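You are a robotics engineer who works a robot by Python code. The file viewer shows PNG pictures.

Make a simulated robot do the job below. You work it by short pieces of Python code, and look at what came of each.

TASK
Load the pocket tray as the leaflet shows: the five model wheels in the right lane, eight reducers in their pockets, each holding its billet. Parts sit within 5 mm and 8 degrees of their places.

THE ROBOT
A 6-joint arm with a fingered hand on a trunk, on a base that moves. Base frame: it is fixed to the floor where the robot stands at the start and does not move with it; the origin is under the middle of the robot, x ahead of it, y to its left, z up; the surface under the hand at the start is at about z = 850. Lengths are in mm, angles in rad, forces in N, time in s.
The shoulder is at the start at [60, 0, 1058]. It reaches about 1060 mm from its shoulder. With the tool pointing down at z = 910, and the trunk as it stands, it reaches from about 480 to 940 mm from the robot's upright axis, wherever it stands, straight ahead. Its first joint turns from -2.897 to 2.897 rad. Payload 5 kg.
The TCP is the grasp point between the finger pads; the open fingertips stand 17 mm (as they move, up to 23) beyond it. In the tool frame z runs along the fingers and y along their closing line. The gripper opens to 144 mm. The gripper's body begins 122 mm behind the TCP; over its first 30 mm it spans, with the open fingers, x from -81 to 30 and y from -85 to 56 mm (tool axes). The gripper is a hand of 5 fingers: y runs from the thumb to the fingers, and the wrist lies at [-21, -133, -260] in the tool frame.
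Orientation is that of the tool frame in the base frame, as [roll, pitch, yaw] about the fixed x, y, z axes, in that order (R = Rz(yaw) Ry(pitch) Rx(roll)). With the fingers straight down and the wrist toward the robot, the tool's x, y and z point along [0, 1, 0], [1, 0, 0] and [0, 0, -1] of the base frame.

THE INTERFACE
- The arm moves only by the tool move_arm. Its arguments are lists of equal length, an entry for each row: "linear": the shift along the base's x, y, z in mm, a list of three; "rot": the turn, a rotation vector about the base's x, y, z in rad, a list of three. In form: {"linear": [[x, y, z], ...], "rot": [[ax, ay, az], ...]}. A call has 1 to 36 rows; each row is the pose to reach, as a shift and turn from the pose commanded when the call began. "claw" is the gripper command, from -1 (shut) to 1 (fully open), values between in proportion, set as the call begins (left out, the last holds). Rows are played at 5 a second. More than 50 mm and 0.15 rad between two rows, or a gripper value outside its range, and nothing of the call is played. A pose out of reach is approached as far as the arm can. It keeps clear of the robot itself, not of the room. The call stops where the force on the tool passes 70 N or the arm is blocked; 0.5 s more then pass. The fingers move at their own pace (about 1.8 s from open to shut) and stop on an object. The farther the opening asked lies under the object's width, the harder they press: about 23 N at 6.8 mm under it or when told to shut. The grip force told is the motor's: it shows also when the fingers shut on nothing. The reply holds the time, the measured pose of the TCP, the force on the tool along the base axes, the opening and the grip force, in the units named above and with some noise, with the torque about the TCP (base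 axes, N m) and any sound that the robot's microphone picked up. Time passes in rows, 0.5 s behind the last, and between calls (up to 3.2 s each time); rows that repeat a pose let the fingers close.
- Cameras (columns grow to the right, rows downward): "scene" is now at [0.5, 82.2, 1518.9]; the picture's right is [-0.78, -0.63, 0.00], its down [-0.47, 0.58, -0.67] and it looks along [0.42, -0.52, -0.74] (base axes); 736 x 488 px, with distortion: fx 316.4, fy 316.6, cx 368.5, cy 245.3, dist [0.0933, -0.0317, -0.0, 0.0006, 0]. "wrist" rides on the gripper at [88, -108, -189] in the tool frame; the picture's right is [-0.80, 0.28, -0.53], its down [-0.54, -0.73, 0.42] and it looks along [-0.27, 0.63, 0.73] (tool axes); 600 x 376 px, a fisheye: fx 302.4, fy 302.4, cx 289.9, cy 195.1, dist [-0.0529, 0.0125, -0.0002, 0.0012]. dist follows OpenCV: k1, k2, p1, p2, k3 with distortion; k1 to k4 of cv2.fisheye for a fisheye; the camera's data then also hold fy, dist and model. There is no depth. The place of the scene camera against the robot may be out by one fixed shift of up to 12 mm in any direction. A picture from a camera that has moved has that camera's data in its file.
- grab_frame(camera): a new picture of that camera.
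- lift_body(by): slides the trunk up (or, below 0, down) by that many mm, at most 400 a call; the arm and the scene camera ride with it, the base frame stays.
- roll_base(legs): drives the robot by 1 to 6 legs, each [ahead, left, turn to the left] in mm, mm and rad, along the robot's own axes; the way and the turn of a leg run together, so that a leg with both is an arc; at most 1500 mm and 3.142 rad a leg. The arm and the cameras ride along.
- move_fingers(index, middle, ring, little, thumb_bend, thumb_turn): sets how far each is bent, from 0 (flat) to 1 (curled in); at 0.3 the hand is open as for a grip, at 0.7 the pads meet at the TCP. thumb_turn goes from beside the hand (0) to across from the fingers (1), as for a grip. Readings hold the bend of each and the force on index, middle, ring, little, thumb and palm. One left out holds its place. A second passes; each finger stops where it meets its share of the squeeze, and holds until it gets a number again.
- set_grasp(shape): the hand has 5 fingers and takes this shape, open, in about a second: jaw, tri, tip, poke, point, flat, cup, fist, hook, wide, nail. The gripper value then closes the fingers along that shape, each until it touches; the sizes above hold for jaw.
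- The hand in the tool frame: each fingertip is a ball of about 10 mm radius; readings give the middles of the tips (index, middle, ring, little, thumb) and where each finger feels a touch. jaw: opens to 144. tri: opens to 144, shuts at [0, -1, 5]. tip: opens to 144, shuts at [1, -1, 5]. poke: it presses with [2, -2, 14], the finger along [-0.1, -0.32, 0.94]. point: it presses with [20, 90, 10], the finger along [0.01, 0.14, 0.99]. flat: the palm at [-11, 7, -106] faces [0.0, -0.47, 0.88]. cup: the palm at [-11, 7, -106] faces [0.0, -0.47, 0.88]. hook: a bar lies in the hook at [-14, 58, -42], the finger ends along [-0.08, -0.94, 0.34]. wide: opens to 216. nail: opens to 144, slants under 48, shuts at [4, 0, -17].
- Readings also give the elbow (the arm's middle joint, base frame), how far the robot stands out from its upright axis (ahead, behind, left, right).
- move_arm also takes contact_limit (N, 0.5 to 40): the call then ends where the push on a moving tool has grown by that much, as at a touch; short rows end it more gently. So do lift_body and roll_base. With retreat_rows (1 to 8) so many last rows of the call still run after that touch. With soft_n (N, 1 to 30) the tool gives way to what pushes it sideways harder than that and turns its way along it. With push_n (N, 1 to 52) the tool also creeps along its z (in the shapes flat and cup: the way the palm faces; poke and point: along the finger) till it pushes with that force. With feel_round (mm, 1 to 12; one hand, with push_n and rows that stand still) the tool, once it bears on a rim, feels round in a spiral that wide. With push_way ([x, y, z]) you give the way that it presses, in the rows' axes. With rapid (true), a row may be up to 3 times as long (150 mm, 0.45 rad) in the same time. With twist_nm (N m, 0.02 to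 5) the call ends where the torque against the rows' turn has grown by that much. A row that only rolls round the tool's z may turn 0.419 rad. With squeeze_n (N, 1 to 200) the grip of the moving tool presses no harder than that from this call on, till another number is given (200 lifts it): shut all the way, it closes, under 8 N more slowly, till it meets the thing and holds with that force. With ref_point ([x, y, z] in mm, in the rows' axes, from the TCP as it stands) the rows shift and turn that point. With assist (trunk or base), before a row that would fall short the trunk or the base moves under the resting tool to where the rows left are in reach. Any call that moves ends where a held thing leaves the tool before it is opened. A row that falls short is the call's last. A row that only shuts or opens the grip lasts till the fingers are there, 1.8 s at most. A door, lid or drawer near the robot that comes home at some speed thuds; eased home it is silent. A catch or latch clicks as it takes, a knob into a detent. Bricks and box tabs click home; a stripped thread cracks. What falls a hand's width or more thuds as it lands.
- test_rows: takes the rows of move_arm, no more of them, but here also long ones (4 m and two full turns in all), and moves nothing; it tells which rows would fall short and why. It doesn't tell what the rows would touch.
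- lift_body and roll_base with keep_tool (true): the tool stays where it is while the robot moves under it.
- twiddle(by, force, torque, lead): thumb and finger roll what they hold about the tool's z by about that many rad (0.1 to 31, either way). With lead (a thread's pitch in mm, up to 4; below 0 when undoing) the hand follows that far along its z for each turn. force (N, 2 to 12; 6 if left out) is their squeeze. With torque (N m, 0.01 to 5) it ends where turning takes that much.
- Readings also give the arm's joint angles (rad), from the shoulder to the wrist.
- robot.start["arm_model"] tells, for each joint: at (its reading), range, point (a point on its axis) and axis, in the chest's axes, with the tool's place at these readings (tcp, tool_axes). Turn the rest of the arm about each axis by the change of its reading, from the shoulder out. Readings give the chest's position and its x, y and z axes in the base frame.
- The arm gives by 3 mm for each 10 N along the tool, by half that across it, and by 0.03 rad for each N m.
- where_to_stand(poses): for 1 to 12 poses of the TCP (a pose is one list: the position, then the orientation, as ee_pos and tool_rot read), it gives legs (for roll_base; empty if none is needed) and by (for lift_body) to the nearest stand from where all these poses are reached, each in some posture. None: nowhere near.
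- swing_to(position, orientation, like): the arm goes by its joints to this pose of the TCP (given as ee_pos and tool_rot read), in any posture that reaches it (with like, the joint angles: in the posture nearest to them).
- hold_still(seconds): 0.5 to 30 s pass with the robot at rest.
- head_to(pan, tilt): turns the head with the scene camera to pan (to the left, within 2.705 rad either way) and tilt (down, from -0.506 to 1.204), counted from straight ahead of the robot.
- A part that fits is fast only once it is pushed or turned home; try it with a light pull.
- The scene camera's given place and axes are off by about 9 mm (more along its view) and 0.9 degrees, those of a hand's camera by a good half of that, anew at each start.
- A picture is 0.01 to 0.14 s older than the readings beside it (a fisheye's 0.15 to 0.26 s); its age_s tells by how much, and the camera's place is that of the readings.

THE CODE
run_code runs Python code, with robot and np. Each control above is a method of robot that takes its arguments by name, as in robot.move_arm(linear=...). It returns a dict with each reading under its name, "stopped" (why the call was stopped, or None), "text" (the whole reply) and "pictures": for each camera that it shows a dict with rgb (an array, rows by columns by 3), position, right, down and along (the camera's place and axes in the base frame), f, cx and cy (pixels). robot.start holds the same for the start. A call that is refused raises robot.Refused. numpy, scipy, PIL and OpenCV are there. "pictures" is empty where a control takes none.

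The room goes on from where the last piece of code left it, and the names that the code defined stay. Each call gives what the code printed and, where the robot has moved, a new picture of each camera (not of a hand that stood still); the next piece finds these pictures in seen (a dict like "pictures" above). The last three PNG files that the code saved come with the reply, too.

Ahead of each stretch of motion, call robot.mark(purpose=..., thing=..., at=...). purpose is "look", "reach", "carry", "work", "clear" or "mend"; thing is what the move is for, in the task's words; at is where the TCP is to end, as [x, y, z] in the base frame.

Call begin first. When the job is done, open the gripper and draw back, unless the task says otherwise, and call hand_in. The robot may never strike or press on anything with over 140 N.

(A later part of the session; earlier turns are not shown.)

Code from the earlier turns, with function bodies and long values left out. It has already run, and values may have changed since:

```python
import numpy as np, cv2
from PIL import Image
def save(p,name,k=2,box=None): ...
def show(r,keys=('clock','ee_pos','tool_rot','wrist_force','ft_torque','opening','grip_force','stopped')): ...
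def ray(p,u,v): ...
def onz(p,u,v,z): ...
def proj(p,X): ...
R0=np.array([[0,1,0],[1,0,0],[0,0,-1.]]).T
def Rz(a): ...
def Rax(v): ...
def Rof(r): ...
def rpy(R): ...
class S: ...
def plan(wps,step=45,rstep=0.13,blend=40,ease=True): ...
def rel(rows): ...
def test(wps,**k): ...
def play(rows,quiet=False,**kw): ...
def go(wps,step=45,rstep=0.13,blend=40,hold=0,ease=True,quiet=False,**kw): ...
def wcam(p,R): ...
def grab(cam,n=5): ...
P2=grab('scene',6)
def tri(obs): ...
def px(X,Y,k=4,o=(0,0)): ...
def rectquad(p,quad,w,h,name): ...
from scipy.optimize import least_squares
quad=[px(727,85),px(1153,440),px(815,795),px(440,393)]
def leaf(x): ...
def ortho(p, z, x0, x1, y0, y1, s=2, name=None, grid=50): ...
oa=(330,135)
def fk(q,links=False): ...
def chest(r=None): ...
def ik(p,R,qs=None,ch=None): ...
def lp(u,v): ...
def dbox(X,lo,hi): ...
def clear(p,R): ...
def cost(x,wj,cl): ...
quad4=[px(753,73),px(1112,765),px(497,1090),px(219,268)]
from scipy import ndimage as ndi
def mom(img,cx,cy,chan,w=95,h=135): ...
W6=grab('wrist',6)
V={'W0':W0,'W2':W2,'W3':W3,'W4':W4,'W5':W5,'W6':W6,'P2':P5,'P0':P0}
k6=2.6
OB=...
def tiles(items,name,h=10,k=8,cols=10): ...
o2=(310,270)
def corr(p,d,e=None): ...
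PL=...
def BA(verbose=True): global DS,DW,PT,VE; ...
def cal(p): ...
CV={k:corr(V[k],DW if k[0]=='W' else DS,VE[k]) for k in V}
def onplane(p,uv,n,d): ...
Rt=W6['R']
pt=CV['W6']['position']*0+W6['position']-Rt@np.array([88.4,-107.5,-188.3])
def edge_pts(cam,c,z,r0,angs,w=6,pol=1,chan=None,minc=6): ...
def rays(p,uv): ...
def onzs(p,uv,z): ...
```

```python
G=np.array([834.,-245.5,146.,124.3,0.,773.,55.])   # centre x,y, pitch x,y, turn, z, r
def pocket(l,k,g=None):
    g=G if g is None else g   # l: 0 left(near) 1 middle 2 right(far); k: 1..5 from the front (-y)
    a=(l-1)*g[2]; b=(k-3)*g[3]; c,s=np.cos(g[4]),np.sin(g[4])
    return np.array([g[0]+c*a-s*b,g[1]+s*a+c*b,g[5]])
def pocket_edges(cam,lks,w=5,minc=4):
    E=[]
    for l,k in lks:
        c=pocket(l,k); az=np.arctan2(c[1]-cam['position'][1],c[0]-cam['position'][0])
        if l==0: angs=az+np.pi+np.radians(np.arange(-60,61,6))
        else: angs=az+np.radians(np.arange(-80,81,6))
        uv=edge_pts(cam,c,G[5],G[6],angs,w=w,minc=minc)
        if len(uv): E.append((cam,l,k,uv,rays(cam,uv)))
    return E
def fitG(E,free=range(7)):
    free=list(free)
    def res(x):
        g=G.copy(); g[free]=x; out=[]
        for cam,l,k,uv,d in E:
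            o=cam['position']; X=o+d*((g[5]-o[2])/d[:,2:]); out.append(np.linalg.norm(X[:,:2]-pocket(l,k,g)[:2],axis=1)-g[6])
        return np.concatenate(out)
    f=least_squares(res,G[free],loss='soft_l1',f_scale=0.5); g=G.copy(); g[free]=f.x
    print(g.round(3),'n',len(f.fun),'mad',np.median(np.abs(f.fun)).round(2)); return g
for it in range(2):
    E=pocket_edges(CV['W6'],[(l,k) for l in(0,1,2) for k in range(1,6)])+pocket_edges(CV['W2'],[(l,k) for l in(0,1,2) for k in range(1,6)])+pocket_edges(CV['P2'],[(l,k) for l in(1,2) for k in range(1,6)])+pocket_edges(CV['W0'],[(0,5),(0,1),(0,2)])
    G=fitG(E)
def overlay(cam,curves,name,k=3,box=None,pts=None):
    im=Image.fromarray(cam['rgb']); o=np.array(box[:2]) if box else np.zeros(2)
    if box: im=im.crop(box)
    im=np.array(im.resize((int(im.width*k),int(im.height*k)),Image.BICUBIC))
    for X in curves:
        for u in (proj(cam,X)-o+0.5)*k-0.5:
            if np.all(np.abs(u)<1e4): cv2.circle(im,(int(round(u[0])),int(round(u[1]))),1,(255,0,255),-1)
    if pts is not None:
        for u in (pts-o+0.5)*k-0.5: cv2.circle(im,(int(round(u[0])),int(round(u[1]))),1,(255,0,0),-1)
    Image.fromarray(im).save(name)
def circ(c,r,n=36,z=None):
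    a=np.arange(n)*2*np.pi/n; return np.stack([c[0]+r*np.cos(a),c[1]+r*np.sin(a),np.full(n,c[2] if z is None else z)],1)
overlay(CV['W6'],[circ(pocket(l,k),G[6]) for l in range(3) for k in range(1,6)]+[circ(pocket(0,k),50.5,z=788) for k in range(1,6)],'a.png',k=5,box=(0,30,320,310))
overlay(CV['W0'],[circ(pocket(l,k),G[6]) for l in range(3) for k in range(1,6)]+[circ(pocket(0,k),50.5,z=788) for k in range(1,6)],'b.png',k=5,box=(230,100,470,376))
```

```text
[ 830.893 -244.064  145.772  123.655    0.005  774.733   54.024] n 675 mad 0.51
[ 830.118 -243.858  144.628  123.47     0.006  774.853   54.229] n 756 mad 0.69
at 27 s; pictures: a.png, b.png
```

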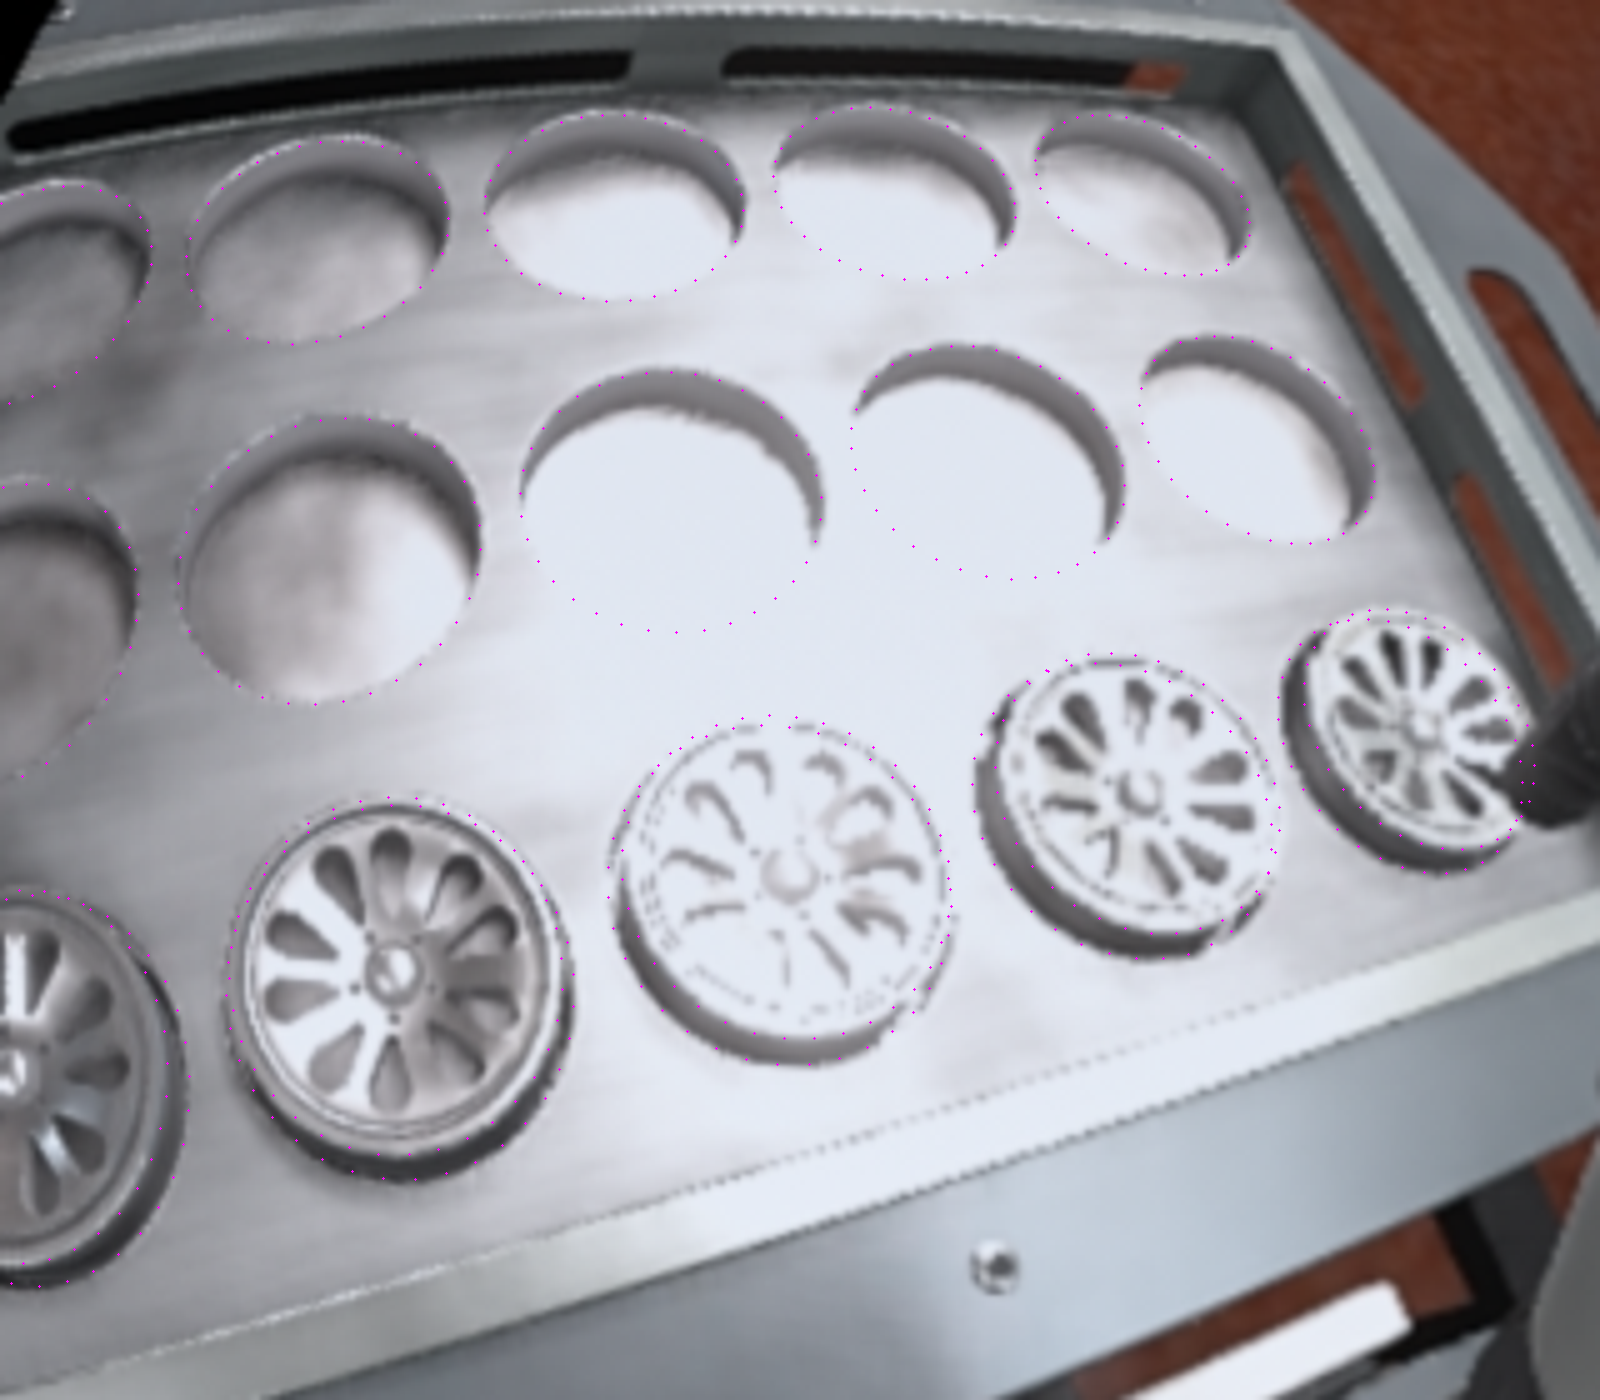

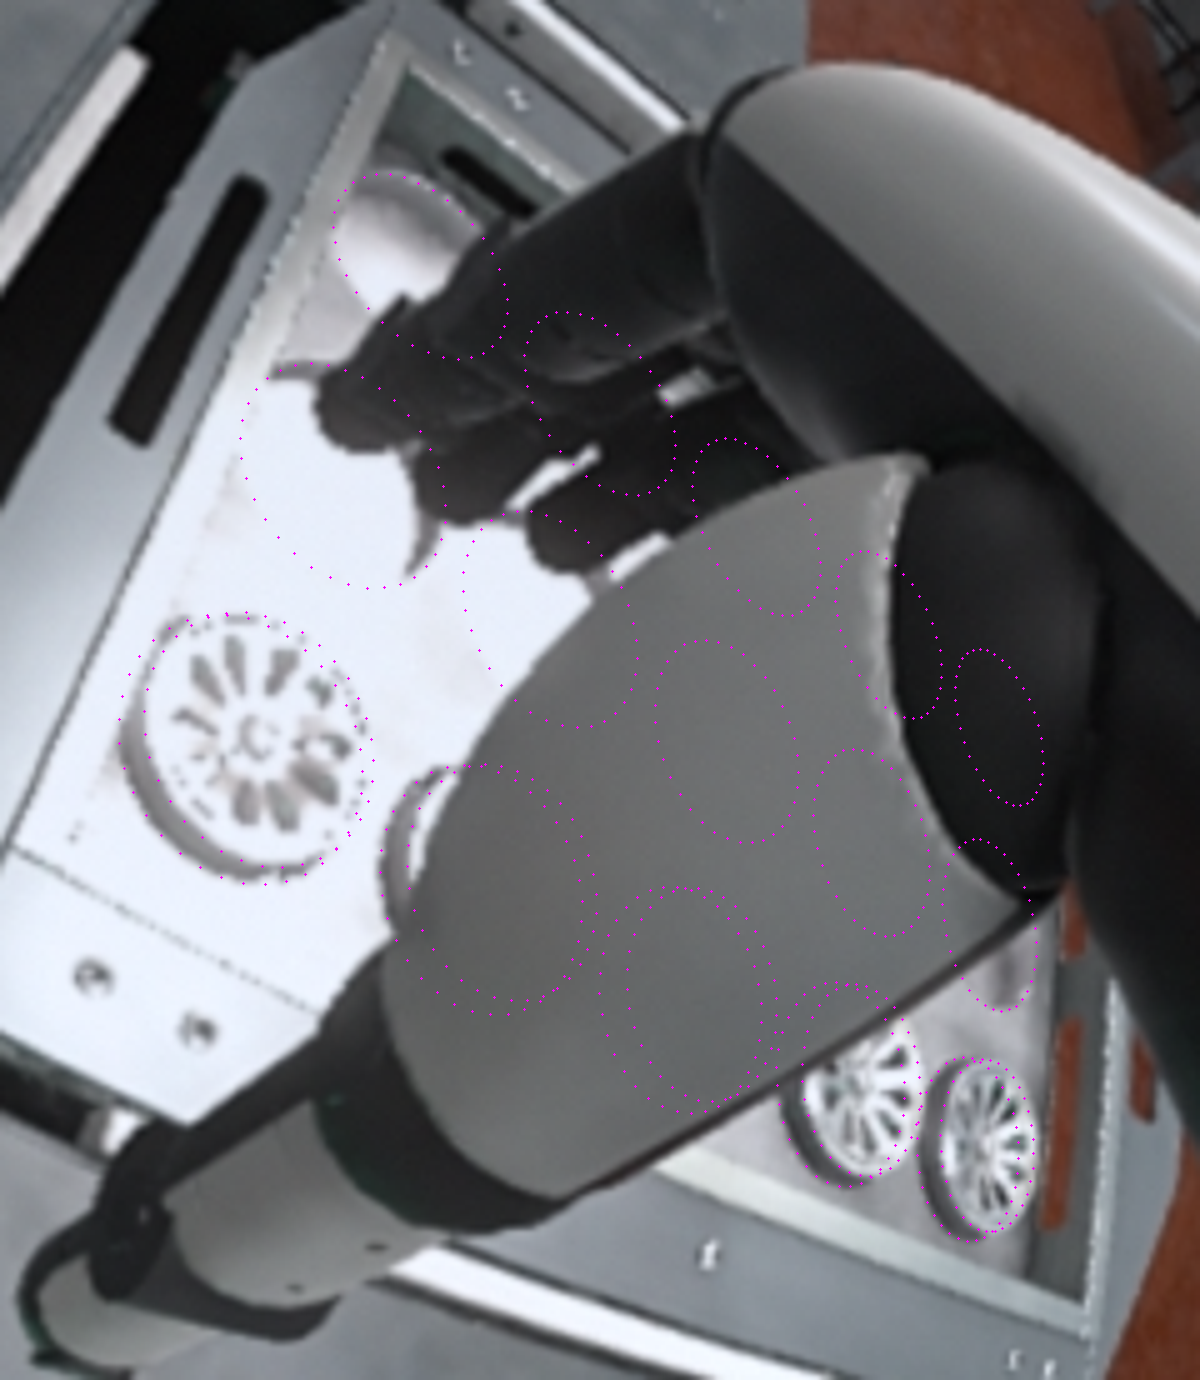

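```python
def RW(yaw_deg,th): return Rz(np.radians(yaw_deg))@Rax([th,0,0])@R0
def claw_of(w,full=136.): return float(np.clip(2*w/full-1,-1,1))
def tipsw(r=None):
    r=r or S.last; return np.array(r['fingertips'])@Rof(r).T+np.array(r['ee_pos'])
def tcp_for(c,R,g): return np.array(c,float)-R@np.array(g,float)
Rw=RW(-46,0.37); g=np.array([0,-1,8.])
for k in (5,4):
    for dz in (10,50):
        p_=tcp_for(pocket(2,k)+[0,0,dz],Rw,g); q,e=ik(p_,Rw); print(k,dz,q.round(2),round(e,2))
pre=tcp_for(pocket(0,5)+[0,0,62],Rw,g)
test([(pre,Rw),(tcp_for(pocket(0,5)+[0,0,10],Rw,g),Rw),(tcp_for(pocket(2,5)+[0,0,50],Rw,g),Rw),(tcp_for(pocket(2,5)+[0,0,10],Rw,g),Rw),(tcp_for(pocket(2,4)+[0,0,10],Rw,g),Rw)])
robot.mark(purpose="reach",thing="model wheel",at=tcp_for(pocket(0,5)+[0,0,10],Rw,g).round().tolist())
r=go([(pre+[-10,-25,45],Rw),(pre,Rw)],blend=60,claw=claw_of(116))
print(r['fingertips'],tipsw().round(1))
W7=grab('wrist',4); P7=grab('scene',3)
cw=cal(W7)
overlay(cw,[circ(pocket(l,k),G[6]) for l in range(3) for k in range(1,6)]+[circ(pocket(0,k),50.5,z=788) for k in range(1,6)]+[tipsw()],'a.png',k=4,box=(80,30,420,376))
overlay(cal(P7),[tipsw()],'b.png',k=6,box=(320,170,520,330))
```

```text
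5 10 [-0.03  1.2   0.    0.77 -0.67  0.62  1.15] 0.0
5 50 [-0.03  1.14  0.    0.77 -0.64  0.68  1.09] 0.0
4 10 [ 0.14  1.24  0.    0.69 -0.45  0.59  0.84] 0.0
4 50 [ 0.14  1.19  0.    0.69 -0.44  0.65  0.8 ] 0.0
every row is in reach
fingertips at the last pose, as now bent (base frame): [[1030.0, -180.0, 790.0], [942.0, -145.0, 851.0], [921.0, -159.0, 853.0], [907.0, -171.0, 857.0], [915.0, -63.0, 790.0]]
{'clock': 32.5, 'ee_pos': [679.1, -1.7, 847.3], 'tool_rot': [3.138, -0.37, 0.767], 'wrist_force': [-0.2, -0.2, -0.7], 'ft_torque': [0.02, 0.02, 0.0], 'opening': 120.7, 'grip_force': 0.0, 'stopped': None}
[[0.5, 71.4, 6.3], [-12.8, -4.7, -66.7], [-36.1, -9.3, -78.7], [-52.1, -12.4, -87.5], [-0.7, -73.9, 4.0]] [[730.6 -51.3 841.8]
 [649.7 -23.2 904.8]
 [627.7 -37.9 907.6]
 [612.5 -48.2 910. ]
 [628.5  52.1 843.1]]
at 33 s; pictures: scene, wrist, a.png, b.png
```

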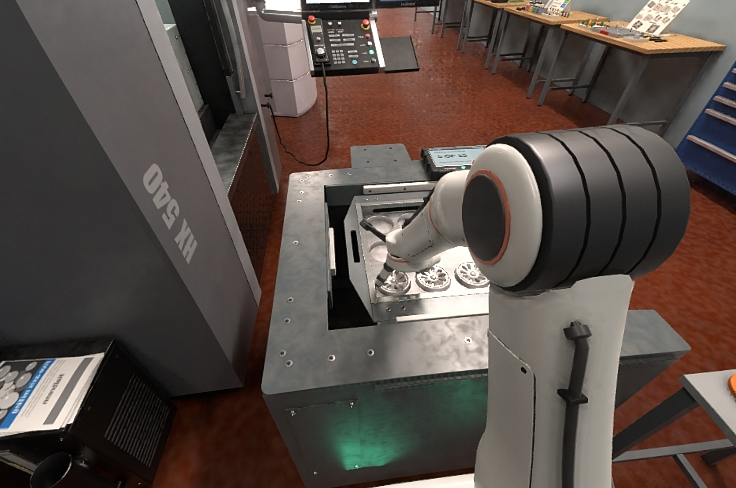

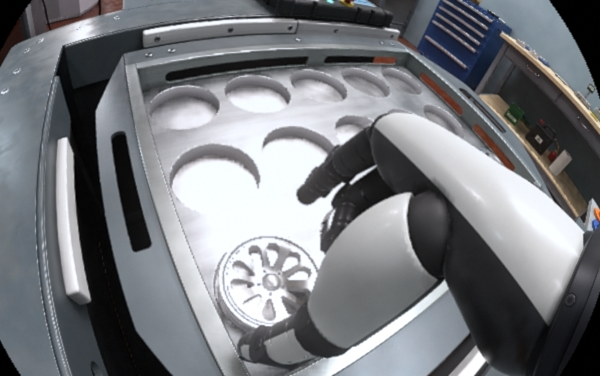

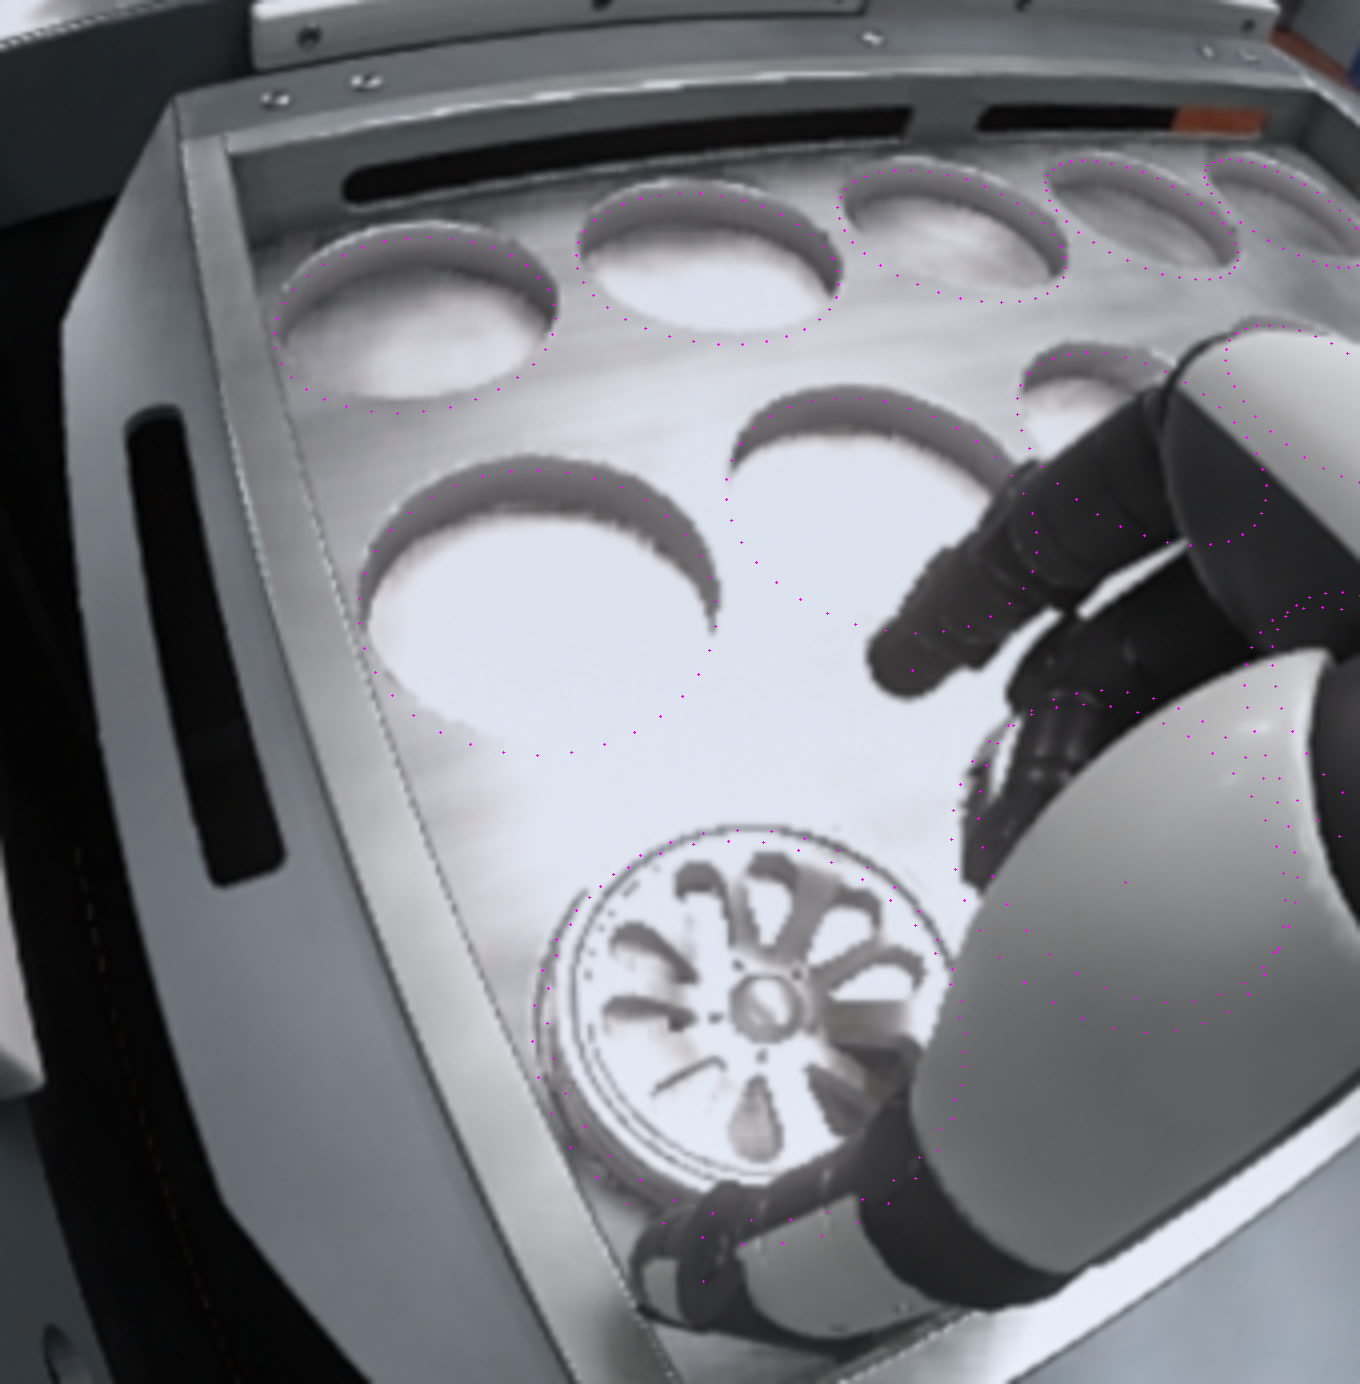

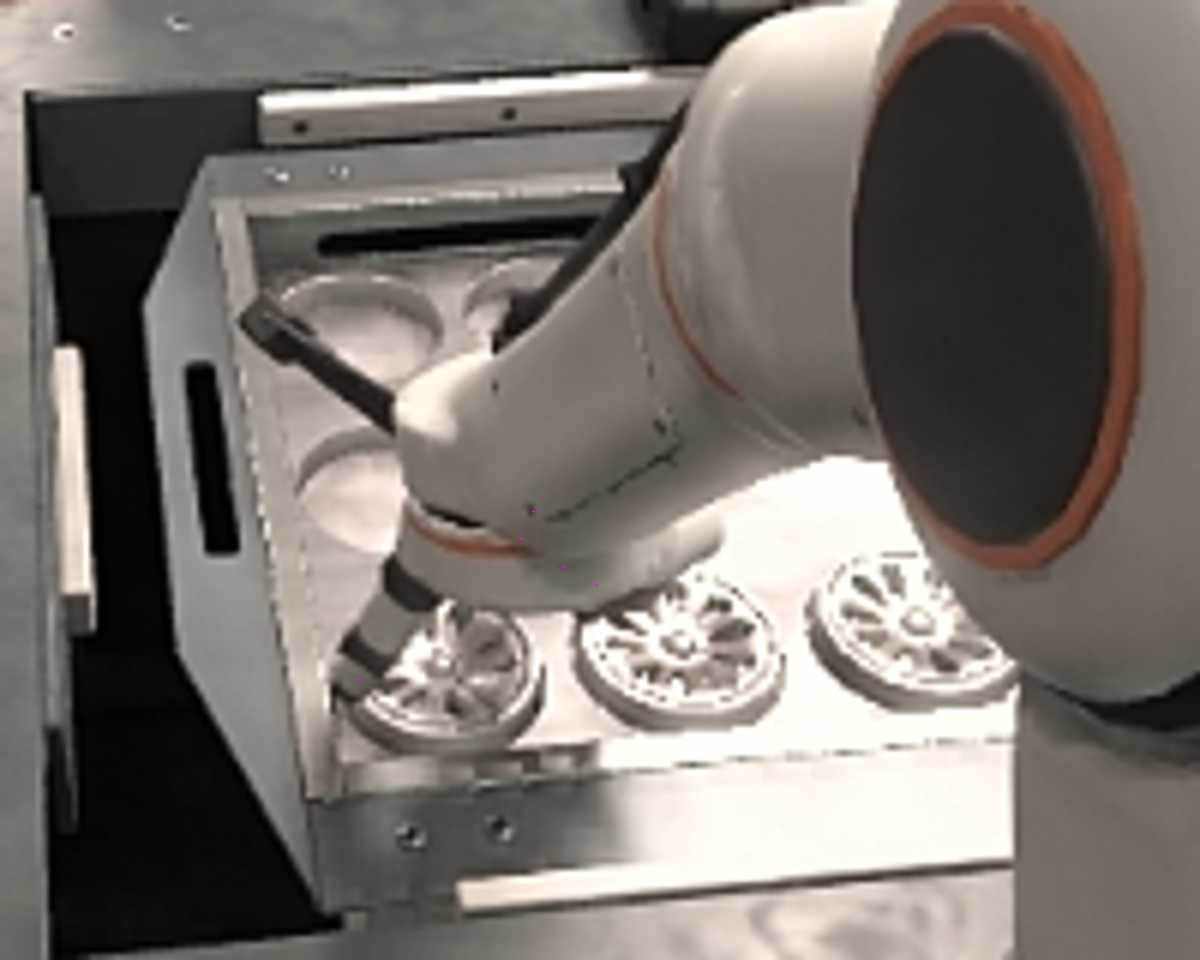

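```python
print(S.p,W7['position'])
for i in range(4):
    f_=robot.grab_frame(camera='wrist'); p=f_['pictures']['wrist']; print(p['position'],p['along'],p['age_s'],f_['taken'])
print(f_['text'])
print('expected',S.p+S.R@np.array([88.4,-107.5,-188.3]),S.R@np.array([-0.2675,0.6262,0.7324]))
W7=grab('wrist',4); cw=cal(W7)
overlay(cw,[circ(pocket(l,k),G[6]) for l in range(3) for k in range(1,6)]+[circ(pocket(0,k),50.5,z=788) for k in range(1,6)]+[[PT[k] for k in ['f1','f2','f3','f4','f5','r1','r2','r3','r4','c9']]],'a.png',k=3.5,box=(0,0,440,376))
```

```text
[682.61220587  -0.52583378 844.31117804] [ 615.2   87.2 1054. ]
[ 615.2   87.2 1054. ] [ 0.4474 -0.4408 -0.7782] 0.202 
[ 615.2   87.2 1054. ] [ 0.4474 -0.4408 -0.7782] 0.202 
[ 615.2   87.2 1054. ] [ 0.4474 -0.4408 -0.7782] 0.202 
[ 615.2   87.2 1054. ] [ 0.4474 -0.4408 -0.7782] 0.202 
taken
expected [ 618.24137041   86.75455903 1051.83522141] [ 0.44610857 -0.4397184  -0.77956868]
at 33 s; pictures: a.png
```

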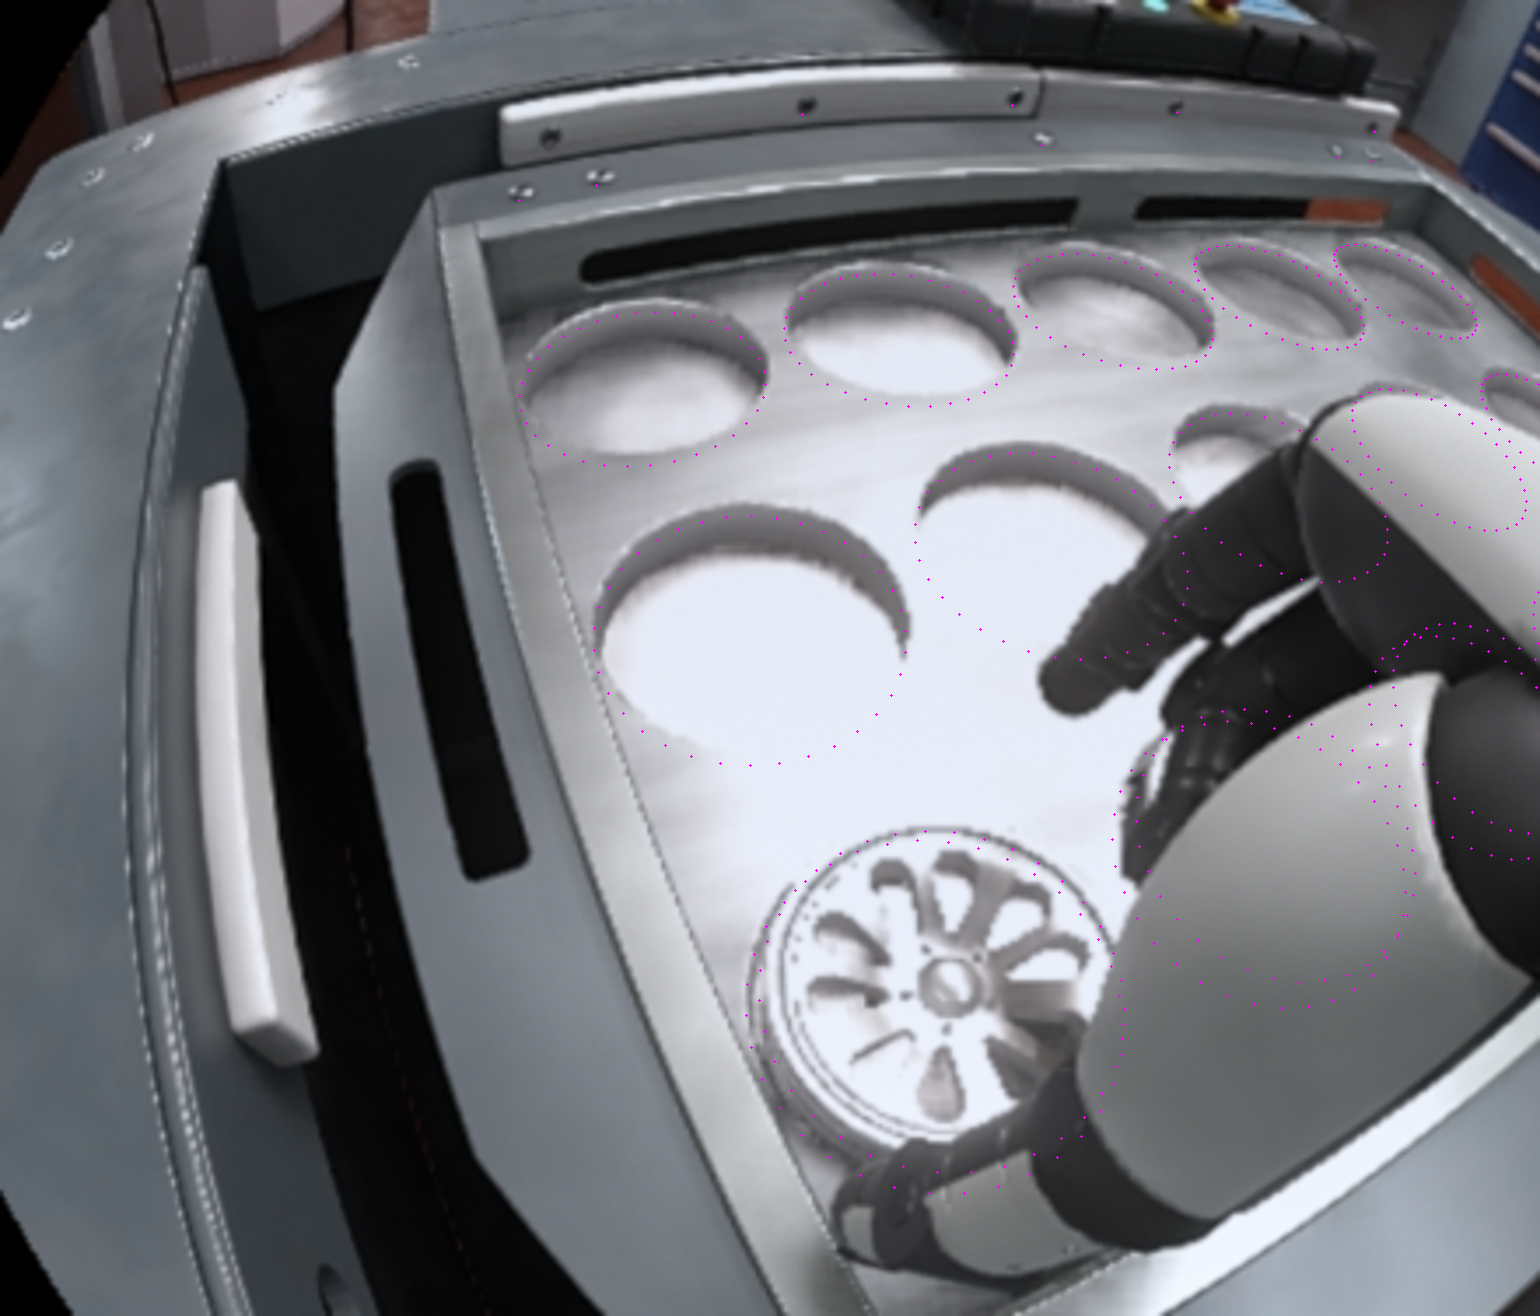

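```python
r=robot.hold_still(seconds=0.5); S.last=r; show(r); print(r['fingertips'],r['chest position'],r['chest axes'],r['joint angles'])
W7b=grab('wrist',4); print(W7b['position'],W7b['along']); cw=cal(W7b)
overlay(cw,[circ(pocket(l,k),G[6]) for l in range(3) for k in range(1,6)]+[circ(pocket(0,k),50.5,z=788) for k in range(1,6)]+[[PT[k] for k in ['f1','f2','f3','f4','f5','r1','r2','r3','r4','c9']]],'a.png',k=3.5,box=(0,0,440,376))
print(cv2.phaseCorrelate(W7['rgb'][40:200,130:290].mean(2),W7b['rgb'][40:200,130:290].mean(2)))
```

```text
{'clock': 33.0, 'ee_pos': [679.2, -1.6, 847.2], 'tool_rot': [3.138, -0.37, 0.767], 'wrist_force': [0.2, 0.2, -0.2], 'ft_torque': [-0.01, 0.05, -0.01], 'opening': 120.7, 'grip_force': 0.1, 'stopped': None}
[[0.5, 71.4, 6.3], [-12.8, -4.7, -66.7], [-36.1, -9.3, -78.7], [-52.1, -12.4, -87.5], [-0.7, -73.9, 4.0]] [0.8, 1.4, 1058.0] [[1.0, 0.0, -0.0011], [0.0, 1.0, -0.0004], [0.0011, 0.0004, 1.0]] [-0.037, 0.344, 0.0, 2.121, -1.707, 0.3, 2.429]
[ 615.3   87.3 1053.9] [ 0.4473 -0.4409 -0.7782]
((-0.8933050735652017, 0.6481203201840486), 0.8924377530989355)
at 33 s; pictures: scene, wrist, a.png
```

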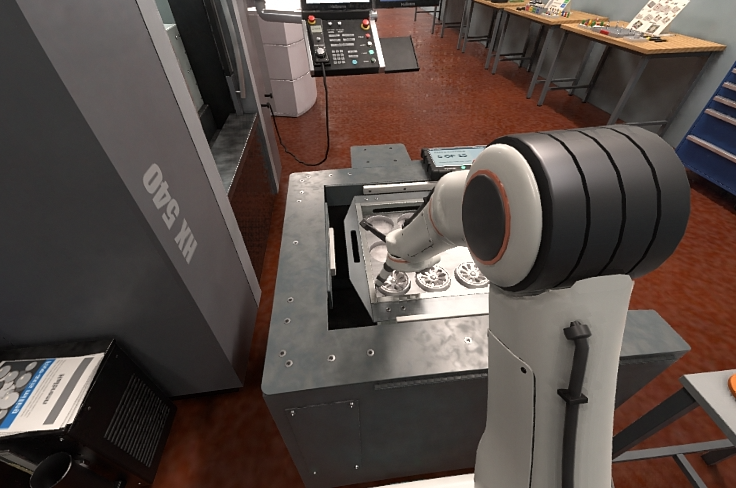

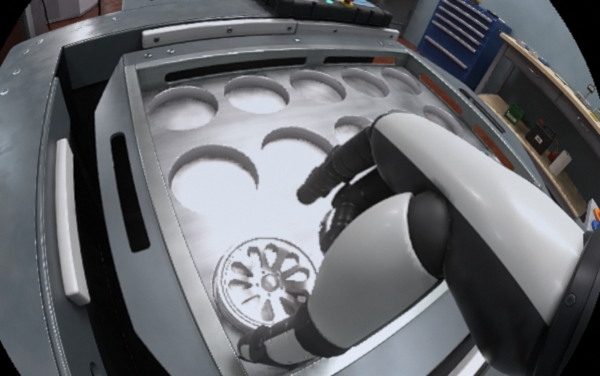

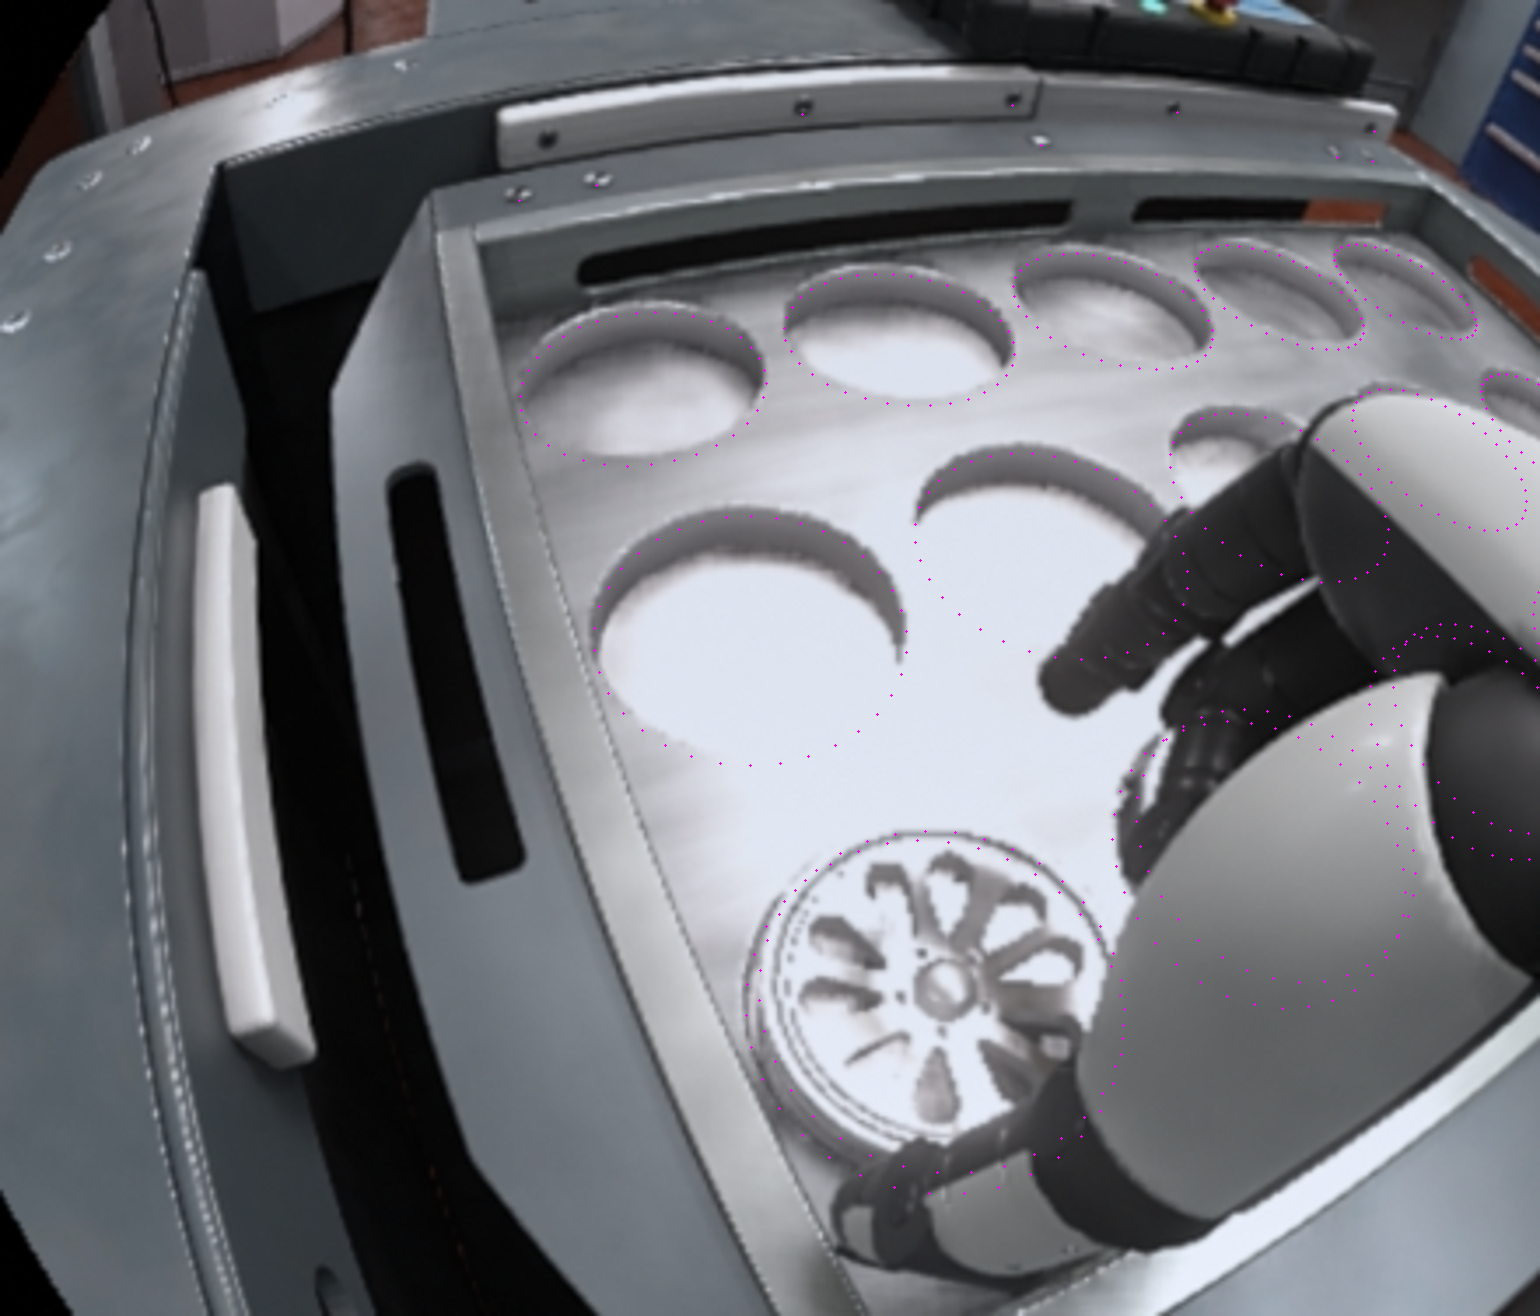

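```python
V['W7']=W7b; k7=3.5
for f,uv in {'f5':(518,193),'f4':(597,179),'f3':(1040,140),'f2':(1334,152),'f1':(1371,153),'r4':(804,106),'r3':(1013,100),'r2':(1173,108),'r1':(1370,127),'h5':(944,987)}.items(): OB[f]['W7']=px(*uv,k7)
OB['r5']={'W7':px(547,139,k7),'P2':px(199,282,5,oa),'W2':px(15,256)}; PL[3].append('r5')
SIG={'W0':(.4,.0008),'W6':(.4,.0008),'W7':(.3,.0006),'P0':(.4,.0008),'P2':(.5,.001)}
ED={}  # view -> list of (l,k,uv)
def BA(verbose=True):
    global DW,DS,PT,VE,G,CV
    fs=list(OB); vs=list(V); nv=len(vs)
    X0=np.array([PT[f] if f in PT else tri([(cal(V[v]),uv) for v,uv in OB[f].items()])[0] for f in fs])
    def un(x): return x[:6],x[6:12],x[12:19],x[19:19+6*nv].reshape(-1,6),x[19+6*nv:].reshape(-1,3)
    idx={v:[i for i,f in enumerate(fs) if v in OB[f]] for v in vs}; uvs={v:np.array([OB[fs[i]][v] for i in idx[v]]) for v in vs}
    ed={}
    for v,L in ED.items():
        uv=np.vstack([e[2] for e in L]); lk=np.vstack([np.tile([e[0]-1,e[1]-3],(len(e[2]),1)) for e in L])
        idn=dict(V[v]); idn['right'],idn['down'],idn['along']=np.eye(3); ed[v]=(rays(idn,uv),lk)
    sg=np.array([[SIG.get(v,(1.2,.002))[0]]*3+[SIG.get(v,(1.2,.002))[1]]*3 for v in vs])
    def res(x,det=False):
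        dw,ds,g,E,X=un(x); out=[]; D={}
        for j,v in enumerate(vs):
            cam=corr(V[v],dw if v[0]=='W' else ds,E[j])
            if idx[v]:
                e=proj(cam,X[idx[v]])-uvs[v]; D[v]=e; out.append(e.ravel()/0.4)
            if v in ed:
                d=ed[v][0]@np.array([cam['right'],cam['down'],cam['along']]); o=cam['position']; Y=o+d*((g[5]-o[2])/d[:,2:])
                a=ed[v][1][:,0]*g[2]; b=ed[v][1][:,1]*g[3]; c_,s_=np.cos(g[4]),np.sin(g[4])
                e=np.hypot(Y[:,0]-g[0]-c_*a+s_*b,Y[:,1]-g[1]-s_*a-c_*b)-g[6]; rg=np.linalg.norm(Y-o,axis=1)
                D[v+'e']=e; out.append(e/(rg/300*rg/(o[2]-g[5])*1.2))
        if det: return D
        out+= [dw/np.r_[[4]*3,[.008]*3],ds/np.r_[[12]*3,[.014]*3],(E/sg).ravel()]
        for pl in PL:
            z=X[[fs.index(f) for f in pl],2]; out.append((z-z.mean())/0.3)
        return np.concatenate(out)
    x0=np.r_[DW,DS,G,np.array([VE.get(v,np.zeros(6)) for v in vs]).ravel(),X0.ravel()]
    f=least_squares(res,x0,loss='soft_l1',f_scale=1.5,x_scale='jac',max_nfev=30)
    DW,DS,G,E,X=un(f.x); PT=dict(zip(fs,X)); VE=dict(zip(vs,E)); CV={k:corr(V[k],DW if k[0]=='W' else DS,VE[k]) for k in V}
    sd=np.sqrt(np.diag(np.linalg.inv(f.jac.T@f.jac)))
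    print('DW',DW.round(4),'sd',sd[:6].round(4)); print('DS',DS.round(4)); print('G',G.round(3),'sd',sd[12:19].round(2))
    if verbose:
        D=res(f.x,True)
        for v,e in D.items():
            if v in idx: print(v,'rms',np.sqrt((e**2).mean()).round(2),VE[v].round(4),[(fs[i],ee.round(1).tolist()) for i,ee in zip(idx[v],e) if np.abs(ee).max()>0.9])
            else: print(v,'edge med',np.median(e).round(2),'mad',np.median(np.abs(e)).round(2))
BA(False) if False else None
G=np.array([831,-244,145.5,123.5,0.004,775,54.3]); CV['W7']=cal(W7b)
def setED():
    for v,lks in {'W6':[(l,k) for l in(0,1,2) for k in range(1,6)],'W2':[(l,k) for l in(0,1,2) for k in range(1,6)],'P2':[(1,k) for k in range(1,6)],'W7':[(1,5),(2,5),(2,4),(2,3),(2,2),(1,4)]}.items():
        ED[v]=[(l,k,uv) for _,l,k,uv,_ in pocket_edges(CV[v],lks,w=6,minc=5)]
for it in range(2): setED(); BA(it==1)
print({k:PT[k].round(1).tolist() for k in ['h1','h2','h3','h4','h5','n3','f3','c1','Tb','Tf','b1','bl']})
```

```text
DW [ 3.3186 -0.4398 -0.206  -0.002   0.0041 -0.0048] sd [1.0314 1.1627 1.1205 0.0015 0.0014 0.0013]
DS [-3.8379  6.3383 20.1705  0.0171  0.0129  0.0118]
G [ 828.292 -245.786  144.254  123.351    0.004  777.173   54.454] sd [1.32 1.49 0.58 0.35 0.   1.95 0.27]
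DW [ 3.3    -0.4195 -0.1868 -0.0019  0.0042 -0.0048] sd [1.0313 1.1618 1.1208 0.0014 0.0014 0.0013]
DS [-3.8872  6.3719 20.1923  0.0172  0.0129  0.0118]
G [ 828.154 -245.754  144.152  123.311    0.004  777.324   54.451] sd [1.32 1.49 0.58 0.35 0.   1.95 0.26]
W0 rms 0.28 [ 0.1281 -0.2599  0.0741 -0.0008 -0.0002  0.0006] [('n2', [0.1, -1.1])]
W2 rms 0.27 [-0.4022  2.2724 -0.3618  0.0016 -0.0015  0.0019] []
W2e edge med 0.01 mad 0.48
W3 rms 0.37 [-0.6588 -0.9818 -0.3464 -0.      0.0009  0.0024] [('Lx1', [-1.0, -0.8]), ('Lb2', [0.0, -1.1])]
W4 rms 0.26 [ 0.1014 -0.1688 -0.1644  0.0004 -0.0012 -0.0003] []
W5 rms 0.12 [-0.5466 -0.2409  0.4848 -0.0017  0.0001 -0.0005] []
W6 rms 0.28 [ 0.414   0.217   0.2052  0.0001 -0.0006 -0.0004] [('h1', [1.0, -0.3])]
W6e edge med 0.01 mad 0.74
P2 rms 0.28 [ 0.1285  0.0779 -0.0064 -0.     -0.0007  0.0002] [('h5', [-0.8, 1.1])]
P2e edge med -0.28 mad 0.73
P0 rms 0.23 [-0.0862  0.0211 -0.005   0.0003  0.0003 -0.0002] []
W7 rms 0.33 [-0.1838 -0.0293 -0.1257  0.0001  0.0003 -0.0002] []
W7e edge med 0.08 mad 0.89
{'h1': [683.1, -492.2, 788.4], 'h2': [683.6, -369.5, 788.4], 'h3': [683.5, -246.2, 788.4], 'h4': [683.7, -122.3, 788.4], 'h5': [683.0, 1.0, 788.4], 'n3': [556.9, -251.9, 820.2], 'f3': [1082.1, -251.4, 820.2], 'c1': [437.2, -349.6, 852.8], 'Tb': [-275.9, -622.5, 759.5], 'Tf': [346.4, -621.8, 759.4], 'b1': [15.7, -853.6, 820.3], 'bl': [165.2, -735.9, 807.5]}
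at 33 s; pictures: none, as the robot has not moved
```

```python
cw=cal(W7b)
def oview(cam,z,c,h,name=None,s=8,rs=(),marks=()):
    im=ortho(cam,z,c[0]-h,c[0]+h,c[1]-h,c[1]+h,s,None,grid=0)
    for r_ in rs:
        for a in np.arange(0,360,5): cv2.circle(im,(int(round(h*s-0.5-r_*s*np.sin(np.radians(a)))),int(round(h*s-0.5-r_*s*np.cos(np.radians(a))))),1,(255,0,255),-1)
    cv2.drawMarker(im,(int(h*s),int(h*s)),(255,0,0),0,15,1)
    for X in marks:
        for x in X: cv2.circle(im,(int(round(h*s-0.5-(x[1]-c[1])*s)),int(round(h*s-0.5-(x[0]-c[0])*s))),1,(255,255,0),-1)
    if name: Image.fromarray(im).save(name)
    return im
ims=[oview(cw,790,pocket(0,5),70,s=5,rs=(50.5,)),oview(CV['W6'],790,pocket(0,4),70,s=5,rs=(50.5,)),oview(CV['W6'],790,pocket(0,1),70,s=5,rs=(50.5,)),oview(CV['P2'],790,pocket(0,5),70,s=5,rs=(50.5,))]
Image.fromarray(np.vstack([np.hstack(ims[:2]),np.hstack(ims[2:])])).save('a.png')
print(pocket(0,5),pocket(2,5))
# tray walls
for nm,uv in [('far/rear inner top',(476,240)),('far/front inner top',(1415,180))]: print(nm,onz(cw,*px(*uv,k7),820).round(1))
print('rear wall top',[onz(cw,*px(*uv,k7),820).round(1) for uv in [(560,580),(740,1045)]], 'near wall top',[onz(cw,*px(*uv,k7),820).round(1) for uv in [(1020,1310)]],[onz(CV['W6'],*px(*uv,5,(0,30)),820).round(1) for uv in [(500,1237),(1400,957)]])
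print('front wall top',[onz(CV['W6'],*px(*uv,5,(0,30)),820).round(1) for uv in [(1270,47),(1480,430)]])
```

```text
[683.09935013   0.33829245 777.32435803] [971.40110129   1.39537751 777.32435803]
far/rear inner top [1045.1   63.2  820. ]
far/front inner top [1051.5 -562.4  820. ]
rear wall top [array([828.7,  62.9, 820. ]), array([680.2,  61.4, 820. ])] near wall top [array([598. ,  32.8, 820. ])] [array([ 601.4, -131.7,  820. ]), array([ 600. , -413.4,  820. ])]
front wall top [array([1043.4, -569.2,  820. ]), array([ 797.2, -565.6,  820. ])]
at 33 s; pictures: a.png
```

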